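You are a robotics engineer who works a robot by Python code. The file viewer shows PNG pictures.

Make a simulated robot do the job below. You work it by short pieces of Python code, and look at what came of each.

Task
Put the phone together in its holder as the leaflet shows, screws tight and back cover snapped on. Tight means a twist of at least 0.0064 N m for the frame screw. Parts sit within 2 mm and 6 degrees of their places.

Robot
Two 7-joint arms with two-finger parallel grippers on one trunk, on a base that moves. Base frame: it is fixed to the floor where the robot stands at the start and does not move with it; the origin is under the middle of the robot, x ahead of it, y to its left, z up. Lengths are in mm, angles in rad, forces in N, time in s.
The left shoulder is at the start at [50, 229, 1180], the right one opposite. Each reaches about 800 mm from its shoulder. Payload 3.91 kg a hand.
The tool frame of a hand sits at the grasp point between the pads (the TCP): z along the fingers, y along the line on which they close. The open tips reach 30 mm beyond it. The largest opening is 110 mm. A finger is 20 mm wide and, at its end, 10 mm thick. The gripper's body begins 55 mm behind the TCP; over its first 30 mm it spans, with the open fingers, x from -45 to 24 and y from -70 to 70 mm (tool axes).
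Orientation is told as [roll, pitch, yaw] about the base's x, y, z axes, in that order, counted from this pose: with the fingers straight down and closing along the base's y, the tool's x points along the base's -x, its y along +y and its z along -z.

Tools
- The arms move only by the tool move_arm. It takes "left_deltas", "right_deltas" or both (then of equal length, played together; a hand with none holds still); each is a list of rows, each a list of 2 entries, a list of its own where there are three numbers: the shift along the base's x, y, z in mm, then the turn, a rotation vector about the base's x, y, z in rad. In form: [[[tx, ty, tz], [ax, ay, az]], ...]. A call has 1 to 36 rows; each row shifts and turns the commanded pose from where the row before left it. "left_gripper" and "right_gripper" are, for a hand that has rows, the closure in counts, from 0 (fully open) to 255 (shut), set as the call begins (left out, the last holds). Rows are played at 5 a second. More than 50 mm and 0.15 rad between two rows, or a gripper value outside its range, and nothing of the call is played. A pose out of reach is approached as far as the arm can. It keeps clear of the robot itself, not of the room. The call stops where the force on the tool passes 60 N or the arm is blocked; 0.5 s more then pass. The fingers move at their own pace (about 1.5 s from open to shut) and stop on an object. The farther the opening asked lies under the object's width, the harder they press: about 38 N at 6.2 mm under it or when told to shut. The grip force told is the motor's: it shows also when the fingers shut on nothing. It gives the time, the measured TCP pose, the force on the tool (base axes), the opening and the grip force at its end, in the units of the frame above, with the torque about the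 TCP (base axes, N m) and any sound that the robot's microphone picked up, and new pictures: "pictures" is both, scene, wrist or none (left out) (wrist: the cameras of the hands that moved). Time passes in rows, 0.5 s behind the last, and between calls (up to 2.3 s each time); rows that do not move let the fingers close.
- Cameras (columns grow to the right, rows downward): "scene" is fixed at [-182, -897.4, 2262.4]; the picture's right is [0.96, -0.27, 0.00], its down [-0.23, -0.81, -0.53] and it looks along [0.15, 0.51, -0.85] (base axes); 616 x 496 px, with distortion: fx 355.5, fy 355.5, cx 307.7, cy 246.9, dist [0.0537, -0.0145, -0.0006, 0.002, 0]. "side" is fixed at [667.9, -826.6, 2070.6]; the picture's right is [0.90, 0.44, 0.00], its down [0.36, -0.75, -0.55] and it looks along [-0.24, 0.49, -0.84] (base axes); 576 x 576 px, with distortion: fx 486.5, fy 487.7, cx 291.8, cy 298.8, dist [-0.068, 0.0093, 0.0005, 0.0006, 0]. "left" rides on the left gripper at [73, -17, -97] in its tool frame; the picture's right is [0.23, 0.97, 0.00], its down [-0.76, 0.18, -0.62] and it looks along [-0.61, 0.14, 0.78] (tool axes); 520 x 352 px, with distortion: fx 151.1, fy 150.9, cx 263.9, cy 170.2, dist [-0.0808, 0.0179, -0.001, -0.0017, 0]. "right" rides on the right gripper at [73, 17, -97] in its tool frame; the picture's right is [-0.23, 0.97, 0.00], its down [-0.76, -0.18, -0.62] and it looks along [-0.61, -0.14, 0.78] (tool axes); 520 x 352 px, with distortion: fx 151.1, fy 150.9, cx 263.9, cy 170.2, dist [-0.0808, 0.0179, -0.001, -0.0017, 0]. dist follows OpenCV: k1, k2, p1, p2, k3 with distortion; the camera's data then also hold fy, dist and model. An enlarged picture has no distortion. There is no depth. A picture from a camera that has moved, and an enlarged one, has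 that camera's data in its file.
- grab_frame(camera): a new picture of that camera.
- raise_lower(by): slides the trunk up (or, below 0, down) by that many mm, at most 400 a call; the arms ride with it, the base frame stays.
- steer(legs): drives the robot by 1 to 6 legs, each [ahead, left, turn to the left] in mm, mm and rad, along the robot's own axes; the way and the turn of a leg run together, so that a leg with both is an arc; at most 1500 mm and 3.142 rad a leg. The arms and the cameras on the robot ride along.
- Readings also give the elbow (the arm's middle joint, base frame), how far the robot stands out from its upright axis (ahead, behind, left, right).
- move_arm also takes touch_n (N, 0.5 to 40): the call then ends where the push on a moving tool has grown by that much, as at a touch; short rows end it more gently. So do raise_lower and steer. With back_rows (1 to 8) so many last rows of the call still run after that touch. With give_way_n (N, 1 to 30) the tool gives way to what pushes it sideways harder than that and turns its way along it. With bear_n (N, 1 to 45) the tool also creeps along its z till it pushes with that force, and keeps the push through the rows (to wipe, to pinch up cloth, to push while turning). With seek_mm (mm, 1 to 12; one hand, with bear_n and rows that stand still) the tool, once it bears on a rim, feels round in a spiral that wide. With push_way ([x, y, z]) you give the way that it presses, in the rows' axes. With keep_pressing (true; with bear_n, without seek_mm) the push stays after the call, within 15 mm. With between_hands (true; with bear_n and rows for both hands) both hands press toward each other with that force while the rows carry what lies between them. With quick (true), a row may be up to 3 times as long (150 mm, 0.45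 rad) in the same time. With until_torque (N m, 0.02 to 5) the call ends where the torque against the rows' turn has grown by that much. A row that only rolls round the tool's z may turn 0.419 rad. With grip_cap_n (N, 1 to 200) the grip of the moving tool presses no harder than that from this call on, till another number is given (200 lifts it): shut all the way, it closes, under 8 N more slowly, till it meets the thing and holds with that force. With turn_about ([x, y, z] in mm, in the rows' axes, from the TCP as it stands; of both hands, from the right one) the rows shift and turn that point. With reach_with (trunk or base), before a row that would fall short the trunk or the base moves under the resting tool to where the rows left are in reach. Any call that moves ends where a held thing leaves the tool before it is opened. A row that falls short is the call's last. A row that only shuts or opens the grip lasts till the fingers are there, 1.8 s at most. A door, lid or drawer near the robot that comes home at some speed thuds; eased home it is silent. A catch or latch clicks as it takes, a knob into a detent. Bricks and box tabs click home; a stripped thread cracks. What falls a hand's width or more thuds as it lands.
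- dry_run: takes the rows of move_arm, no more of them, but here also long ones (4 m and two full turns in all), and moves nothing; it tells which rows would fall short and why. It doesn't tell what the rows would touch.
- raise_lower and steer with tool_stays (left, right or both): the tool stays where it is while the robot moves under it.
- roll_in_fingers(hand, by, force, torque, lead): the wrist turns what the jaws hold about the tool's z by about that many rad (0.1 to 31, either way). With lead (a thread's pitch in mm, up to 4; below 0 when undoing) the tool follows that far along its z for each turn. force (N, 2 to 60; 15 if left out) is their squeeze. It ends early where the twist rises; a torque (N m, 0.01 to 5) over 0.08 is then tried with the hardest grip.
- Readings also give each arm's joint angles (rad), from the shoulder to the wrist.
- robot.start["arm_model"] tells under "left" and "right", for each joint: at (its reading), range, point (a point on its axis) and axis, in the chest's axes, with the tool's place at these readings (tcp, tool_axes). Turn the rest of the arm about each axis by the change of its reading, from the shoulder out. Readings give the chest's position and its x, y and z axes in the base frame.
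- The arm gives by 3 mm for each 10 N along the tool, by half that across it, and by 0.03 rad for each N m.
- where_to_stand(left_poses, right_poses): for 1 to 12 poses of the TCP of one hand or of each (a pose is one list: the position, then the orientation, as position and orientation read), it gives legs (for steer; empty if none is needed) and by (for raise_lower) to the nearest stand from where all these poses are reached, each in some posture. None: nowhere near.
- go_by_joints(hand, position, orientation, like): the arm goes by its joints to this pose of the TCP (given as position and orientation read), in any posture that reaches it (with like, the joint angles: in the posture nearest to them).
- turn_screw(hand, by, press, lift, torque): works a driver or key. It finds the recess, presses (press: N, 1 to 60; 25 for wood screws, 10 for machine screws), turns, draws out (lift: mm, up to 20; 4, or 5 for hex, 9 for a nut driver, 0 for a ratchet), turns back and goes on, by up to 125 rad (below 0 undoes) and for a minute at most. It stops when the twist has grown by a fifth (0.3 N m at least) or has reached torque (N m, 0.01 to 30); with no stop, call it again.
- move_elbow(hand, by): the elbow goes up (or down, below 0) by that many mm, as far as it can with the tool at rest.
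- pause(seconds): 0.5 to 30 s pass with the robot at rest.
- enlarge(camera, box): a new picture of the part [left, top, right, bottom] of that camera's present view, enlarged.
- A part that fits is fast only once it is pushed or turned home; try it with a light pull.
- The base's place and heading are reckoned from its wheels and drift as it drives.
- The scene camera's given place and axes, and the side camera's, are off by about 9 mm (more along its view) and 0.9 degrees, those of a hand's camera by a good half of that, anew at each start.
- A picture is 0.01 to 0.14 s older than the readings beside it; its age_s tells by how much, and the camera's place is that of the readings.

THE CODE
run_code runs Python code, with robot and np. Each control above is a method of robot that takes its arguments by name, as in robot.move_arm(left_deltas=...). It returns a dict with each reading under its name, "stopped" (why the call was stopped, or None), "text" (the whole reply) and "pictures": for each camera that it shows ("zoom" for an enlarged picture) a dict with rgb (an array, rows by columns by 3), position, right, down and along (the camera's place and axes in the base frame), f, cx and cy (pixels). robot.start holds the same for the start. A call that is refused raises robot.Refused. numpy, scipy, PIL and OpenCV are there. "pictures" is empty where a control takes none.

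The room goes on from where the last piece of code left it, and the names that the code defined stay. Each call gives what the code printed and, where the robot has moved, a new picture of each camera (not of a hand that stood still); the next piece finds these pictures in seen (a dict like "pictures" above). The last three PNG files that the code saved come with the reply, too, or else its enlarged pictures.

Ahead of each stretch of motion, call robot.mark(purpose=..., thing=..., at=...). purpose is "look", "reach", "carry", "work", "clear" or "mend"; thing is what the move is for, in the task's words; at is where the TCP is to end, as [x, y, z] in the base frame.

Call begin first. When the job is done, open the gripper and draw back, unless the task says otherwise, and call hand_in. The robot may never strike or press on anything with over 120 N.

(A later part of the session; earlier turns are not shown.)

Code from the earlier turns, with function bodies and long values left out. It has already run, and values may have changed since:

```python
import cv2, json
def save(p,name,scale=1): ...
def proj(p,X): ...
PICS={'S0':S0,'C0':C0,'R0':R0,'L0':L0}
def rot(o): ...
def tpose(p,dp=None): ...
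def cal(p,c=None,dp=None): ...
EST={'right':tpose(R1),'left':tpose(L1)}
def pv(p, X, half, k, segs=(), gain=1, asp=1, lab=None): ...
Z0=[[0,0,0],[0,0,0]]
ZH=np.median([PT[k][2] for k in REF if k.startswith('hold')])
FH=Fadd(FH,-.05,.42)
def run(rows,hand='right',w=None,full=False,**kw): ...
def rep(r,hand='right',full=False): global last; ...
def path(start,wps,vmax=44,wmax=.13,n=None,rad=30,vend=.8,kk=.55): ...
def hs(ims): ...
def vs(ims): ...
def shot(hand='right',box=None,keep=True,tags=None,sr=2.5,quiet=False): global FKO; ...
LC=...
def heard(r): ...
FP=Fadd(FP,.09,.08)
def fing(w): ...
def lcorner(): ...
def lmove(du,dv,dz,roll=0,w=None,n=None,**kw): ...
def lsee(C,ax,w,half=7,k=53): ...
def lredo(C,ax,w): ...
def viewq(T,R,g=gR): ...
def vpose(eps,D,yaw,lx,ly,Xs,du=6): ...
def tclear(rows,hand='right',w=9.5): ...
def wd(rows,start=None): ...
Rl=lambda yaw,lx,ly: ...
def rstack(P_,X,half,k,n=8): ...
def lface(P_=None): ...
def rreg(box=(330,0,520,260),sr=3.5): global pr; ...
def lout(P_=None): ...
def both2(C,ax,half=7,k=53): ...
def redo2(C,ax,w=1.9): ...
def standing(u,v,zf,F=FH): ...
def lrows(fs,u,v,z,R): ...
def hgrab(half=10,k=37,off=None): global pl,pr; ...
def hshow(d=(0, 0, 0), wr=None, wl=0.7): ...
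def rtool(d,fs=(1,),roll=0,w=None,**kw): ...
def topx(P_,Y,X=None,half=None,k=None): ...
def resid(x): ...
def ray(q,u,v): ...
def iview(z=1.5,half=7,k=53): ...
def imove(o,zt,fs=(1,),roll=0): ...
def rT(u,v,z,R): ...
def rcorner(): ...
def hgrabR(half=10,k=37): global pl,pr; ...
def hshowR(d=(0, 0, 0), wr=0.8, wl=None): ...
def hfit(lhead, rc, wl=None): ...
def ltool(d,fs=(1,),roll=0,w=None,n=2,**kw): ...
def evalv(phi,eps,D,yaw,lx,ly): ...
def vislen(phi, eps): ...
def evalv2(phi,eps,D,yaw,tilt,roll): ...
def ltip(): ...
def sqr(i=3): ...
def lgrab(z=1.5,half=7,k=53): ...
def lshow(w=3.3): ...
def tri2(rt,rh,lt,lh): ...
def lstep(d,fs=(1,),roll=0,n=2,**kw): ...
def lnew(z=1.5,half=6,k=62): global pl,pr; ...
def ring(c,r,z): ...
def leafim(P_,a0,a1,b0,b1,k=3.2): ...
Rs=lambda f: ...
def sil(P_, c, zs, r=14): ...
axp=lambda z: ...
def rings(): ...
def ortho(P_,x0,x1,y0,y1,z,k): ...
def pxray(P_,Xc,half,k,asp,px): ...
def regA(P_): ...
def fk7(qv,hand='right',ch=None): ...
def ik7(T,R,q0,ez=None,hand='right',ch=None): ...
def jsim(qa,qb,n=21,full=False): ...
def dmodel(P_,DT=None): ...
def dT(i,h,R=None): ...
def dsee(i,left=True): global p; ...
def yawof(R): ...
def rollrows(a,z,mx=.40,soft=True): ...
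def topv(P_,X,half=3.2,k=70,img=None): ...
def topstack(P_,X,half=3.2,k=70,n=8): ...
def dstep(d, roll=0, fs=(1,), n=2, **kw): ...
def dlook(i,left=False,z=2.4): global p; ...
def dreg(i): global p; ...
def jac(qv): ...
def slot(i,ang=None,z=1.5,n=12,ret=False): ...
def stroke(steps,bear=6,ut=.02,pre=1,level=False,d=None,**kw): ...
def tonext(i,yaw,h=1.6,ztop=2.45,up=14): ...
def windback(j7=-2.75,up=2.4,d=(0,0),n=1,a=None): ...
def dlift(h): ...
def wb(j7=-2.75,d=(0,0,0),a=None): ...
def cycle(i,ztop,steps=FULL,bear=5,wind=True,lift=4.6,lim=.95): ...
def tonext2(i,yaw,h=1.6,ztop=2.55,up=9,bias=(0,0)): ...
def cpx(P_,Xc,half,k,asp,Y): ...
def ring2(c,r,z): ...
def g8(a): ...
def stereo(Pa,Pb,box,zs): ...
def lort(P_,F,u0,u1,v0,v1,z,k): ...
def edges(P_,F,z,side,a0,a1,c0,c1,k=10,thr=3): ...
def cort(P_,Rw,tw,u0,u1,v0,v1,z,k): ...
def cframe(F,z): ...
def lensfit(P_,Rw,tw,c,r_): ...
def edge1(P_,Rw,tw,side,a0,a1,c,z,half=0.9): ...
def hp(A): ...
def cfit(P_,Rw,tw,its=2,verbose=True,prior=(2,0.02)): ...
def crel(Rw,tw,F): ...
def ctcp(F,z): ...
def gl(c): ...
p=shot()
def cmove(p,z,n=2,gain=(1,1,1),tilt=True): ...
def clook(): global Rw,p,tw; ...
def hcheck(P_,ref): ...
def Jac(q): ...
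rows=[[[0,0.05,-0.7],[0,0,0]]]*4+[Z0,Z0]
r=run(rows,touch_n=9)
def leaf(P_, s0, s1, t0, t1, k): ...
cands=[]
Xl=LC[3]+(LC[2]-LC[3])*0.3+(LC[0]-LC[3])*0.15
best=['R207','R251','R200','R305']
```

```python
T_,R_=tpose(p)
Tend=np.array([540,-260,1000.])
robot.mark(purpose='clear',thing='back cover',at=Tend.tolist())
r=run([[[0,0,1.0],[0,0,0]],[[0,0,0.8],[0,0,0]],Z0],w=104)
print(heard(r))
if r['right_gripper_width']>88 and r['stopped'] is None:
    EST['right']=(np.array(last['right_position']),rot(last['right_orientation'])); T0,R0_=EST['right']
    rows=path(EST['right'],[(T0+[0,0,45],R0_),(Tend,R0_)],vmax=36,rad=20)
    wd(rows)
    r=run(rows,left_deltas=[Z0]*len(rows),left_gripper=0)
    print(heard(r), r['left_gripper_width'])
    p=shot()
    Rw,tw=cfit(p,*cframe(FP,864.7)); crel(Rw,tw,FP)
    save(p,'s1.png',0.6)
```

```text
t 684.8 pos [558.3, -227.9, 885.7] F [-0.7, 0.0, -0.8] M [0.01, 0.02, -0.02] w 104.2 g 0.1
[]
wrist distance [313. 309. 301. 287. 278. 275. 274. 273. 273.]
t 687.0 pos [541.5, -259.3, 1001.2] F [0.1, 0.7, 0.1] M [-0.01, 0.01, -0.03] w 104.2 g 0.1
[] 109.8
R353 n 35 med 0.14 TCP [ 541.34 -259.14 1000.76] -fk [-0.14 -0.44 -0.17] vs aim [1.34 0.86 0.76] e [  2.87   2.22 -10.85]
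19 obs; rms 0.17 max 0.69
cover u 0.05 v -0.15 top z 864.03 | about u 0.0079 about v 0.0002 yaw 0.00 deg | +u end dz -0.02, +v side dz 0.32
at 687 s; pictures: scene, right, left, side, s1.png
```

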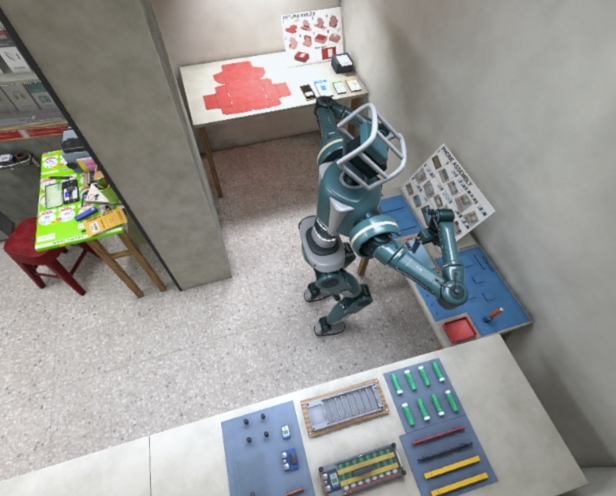

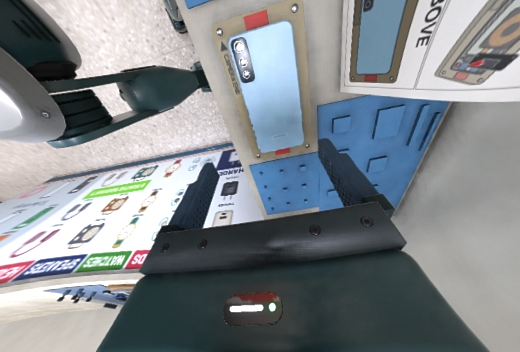

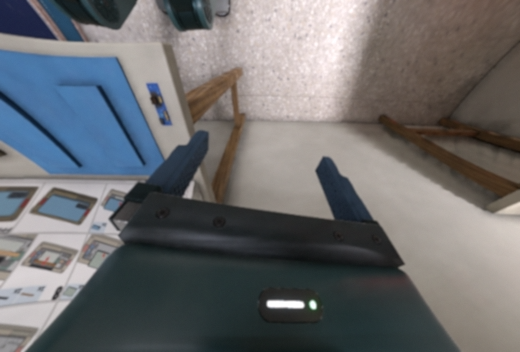

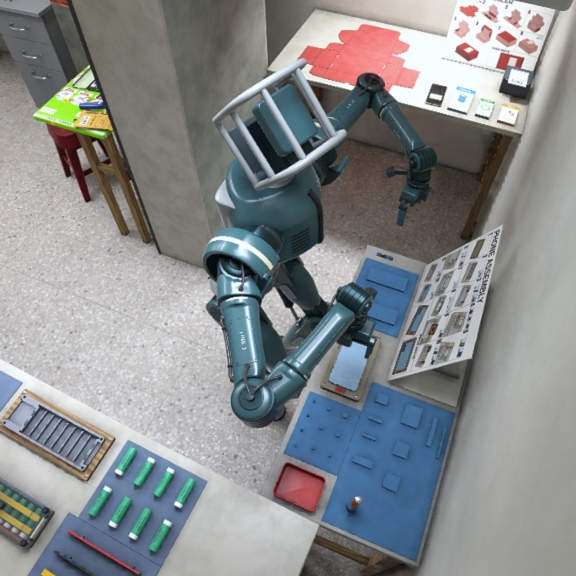

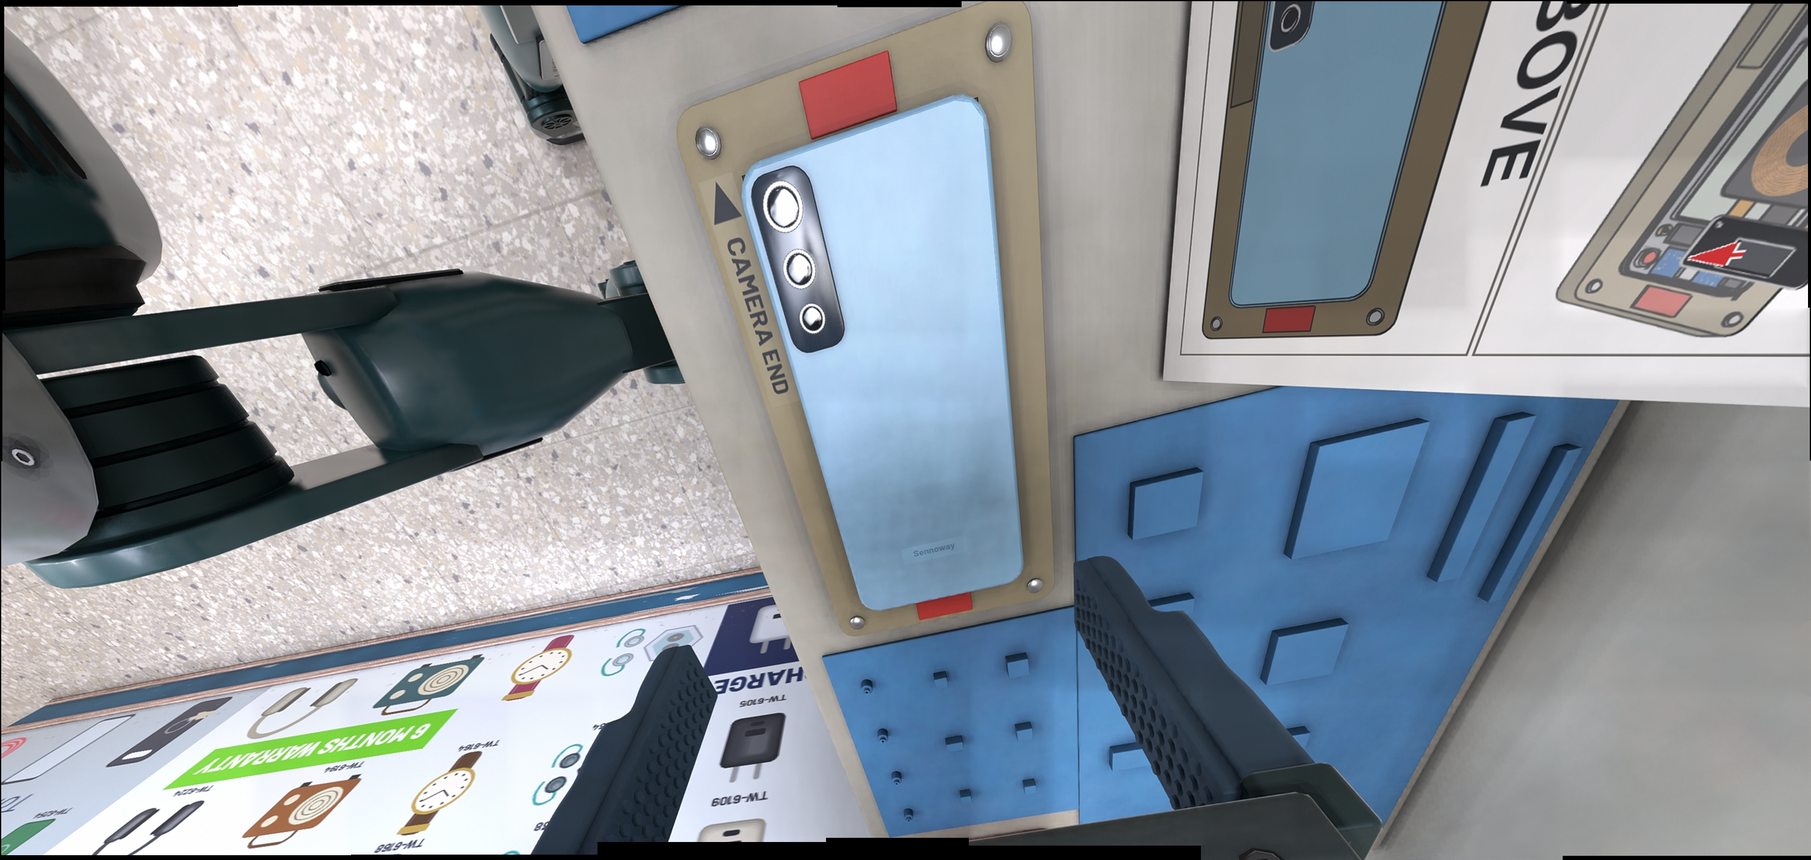

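```python
z1=robot.enlarge(camera='side',box=[255,375,465,576])['pictures']['zoom']
z2=robot.enlarge(camera='side',box=[305,235,475,405])['pictures']['zoom']
save(hs([z1['rgb'],z2['rgb']]),'s1.png',1.4)
save(pv(p,np.array([535,-430,848.]),75,9,asp=0.7),'s2.png')
print(last['left_gripper_width'],last['right_gripper_width'],last['right_force'],last['left_force'])
```

```text
109.8 104.2 [0.1, 0.7, 0.1] [0.3, -0.6, 0.1]
at 687 s; pictures: s1.png, s2.png
```

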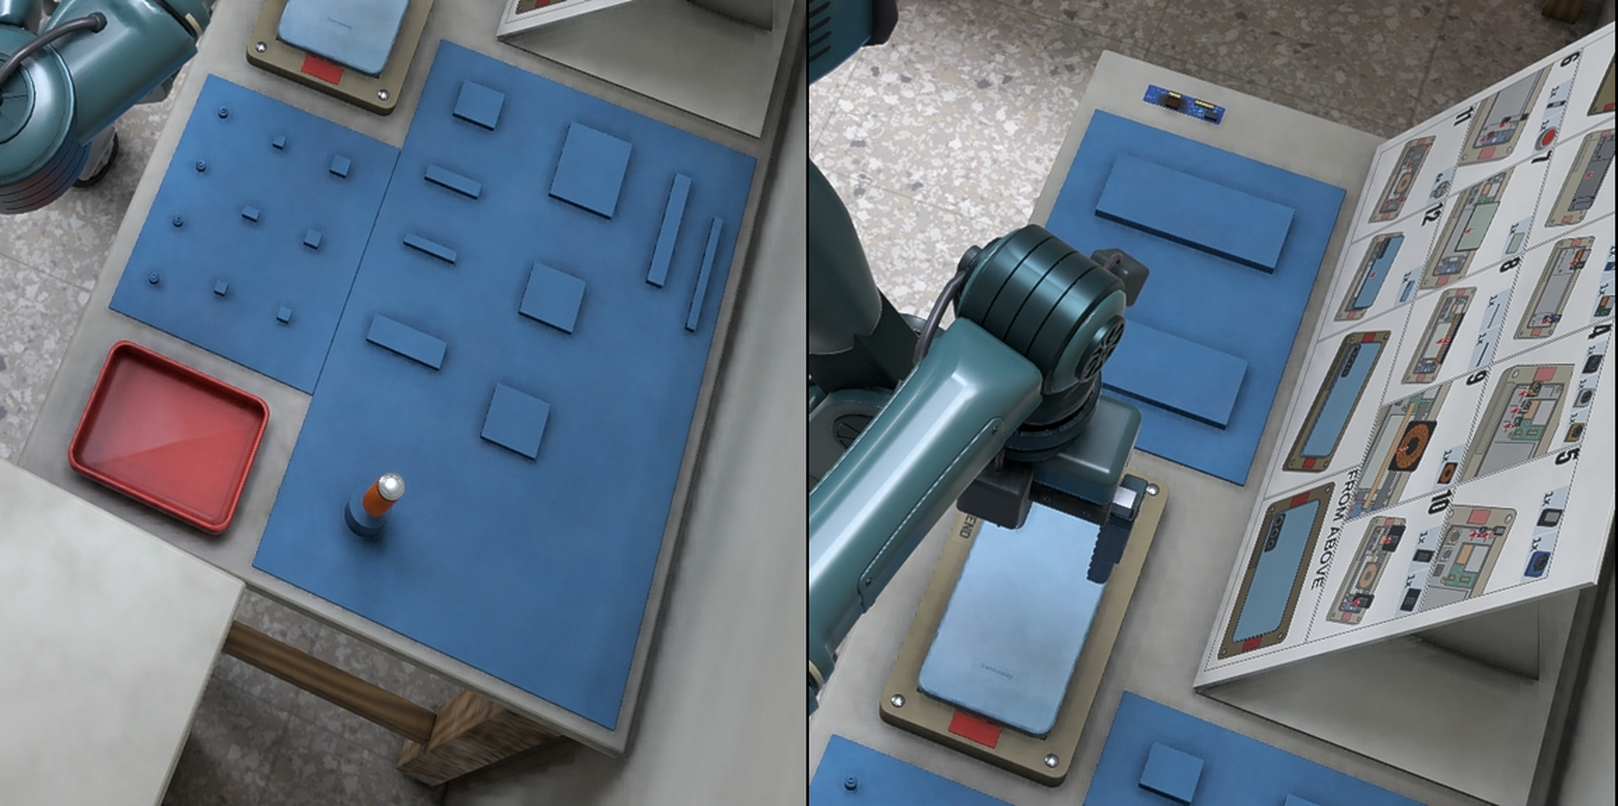

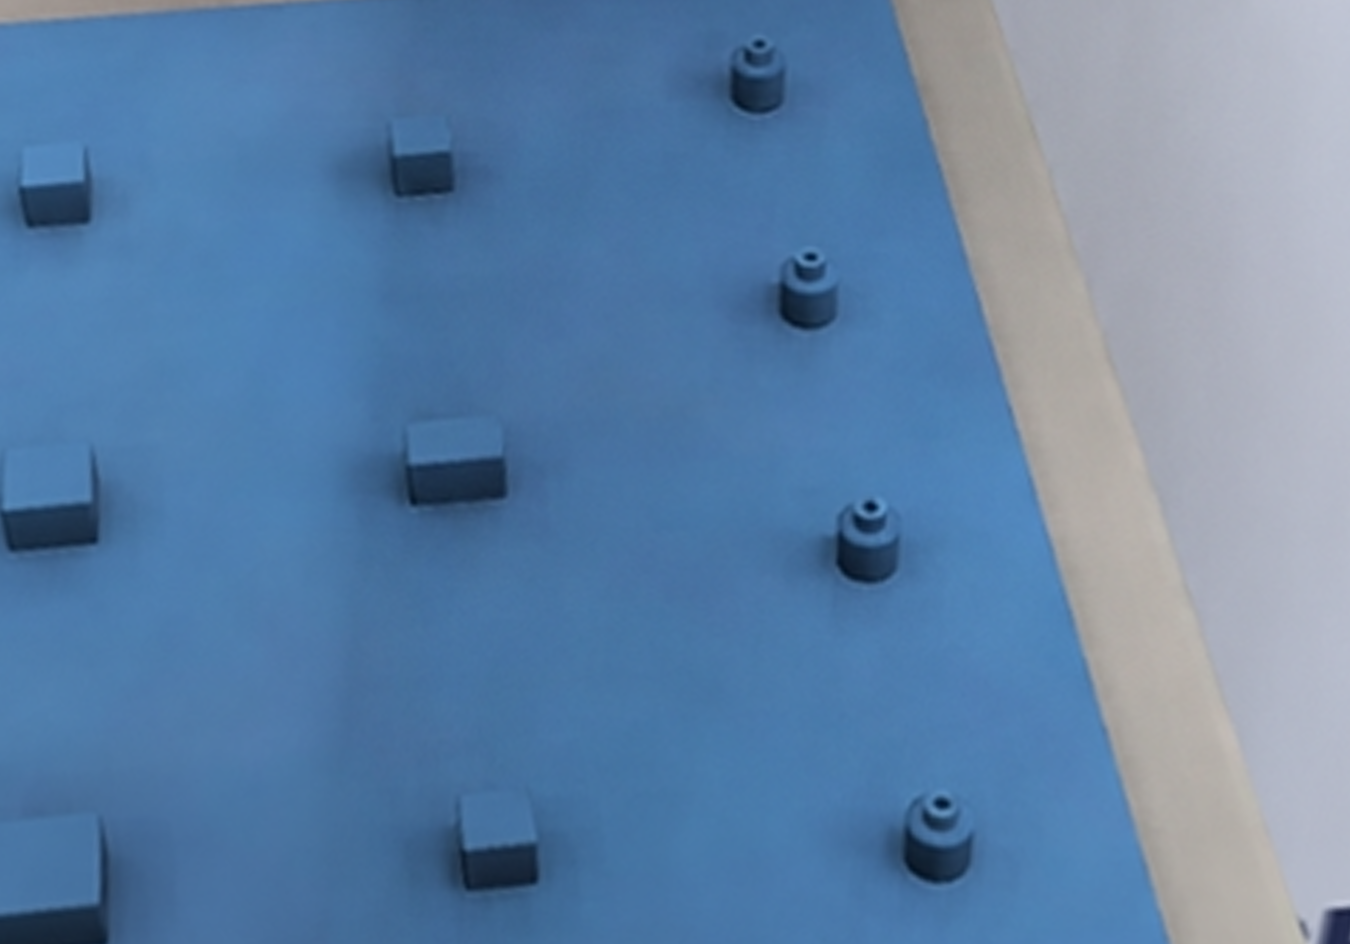

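Request:
hand_in()

```text
Handed in.
```

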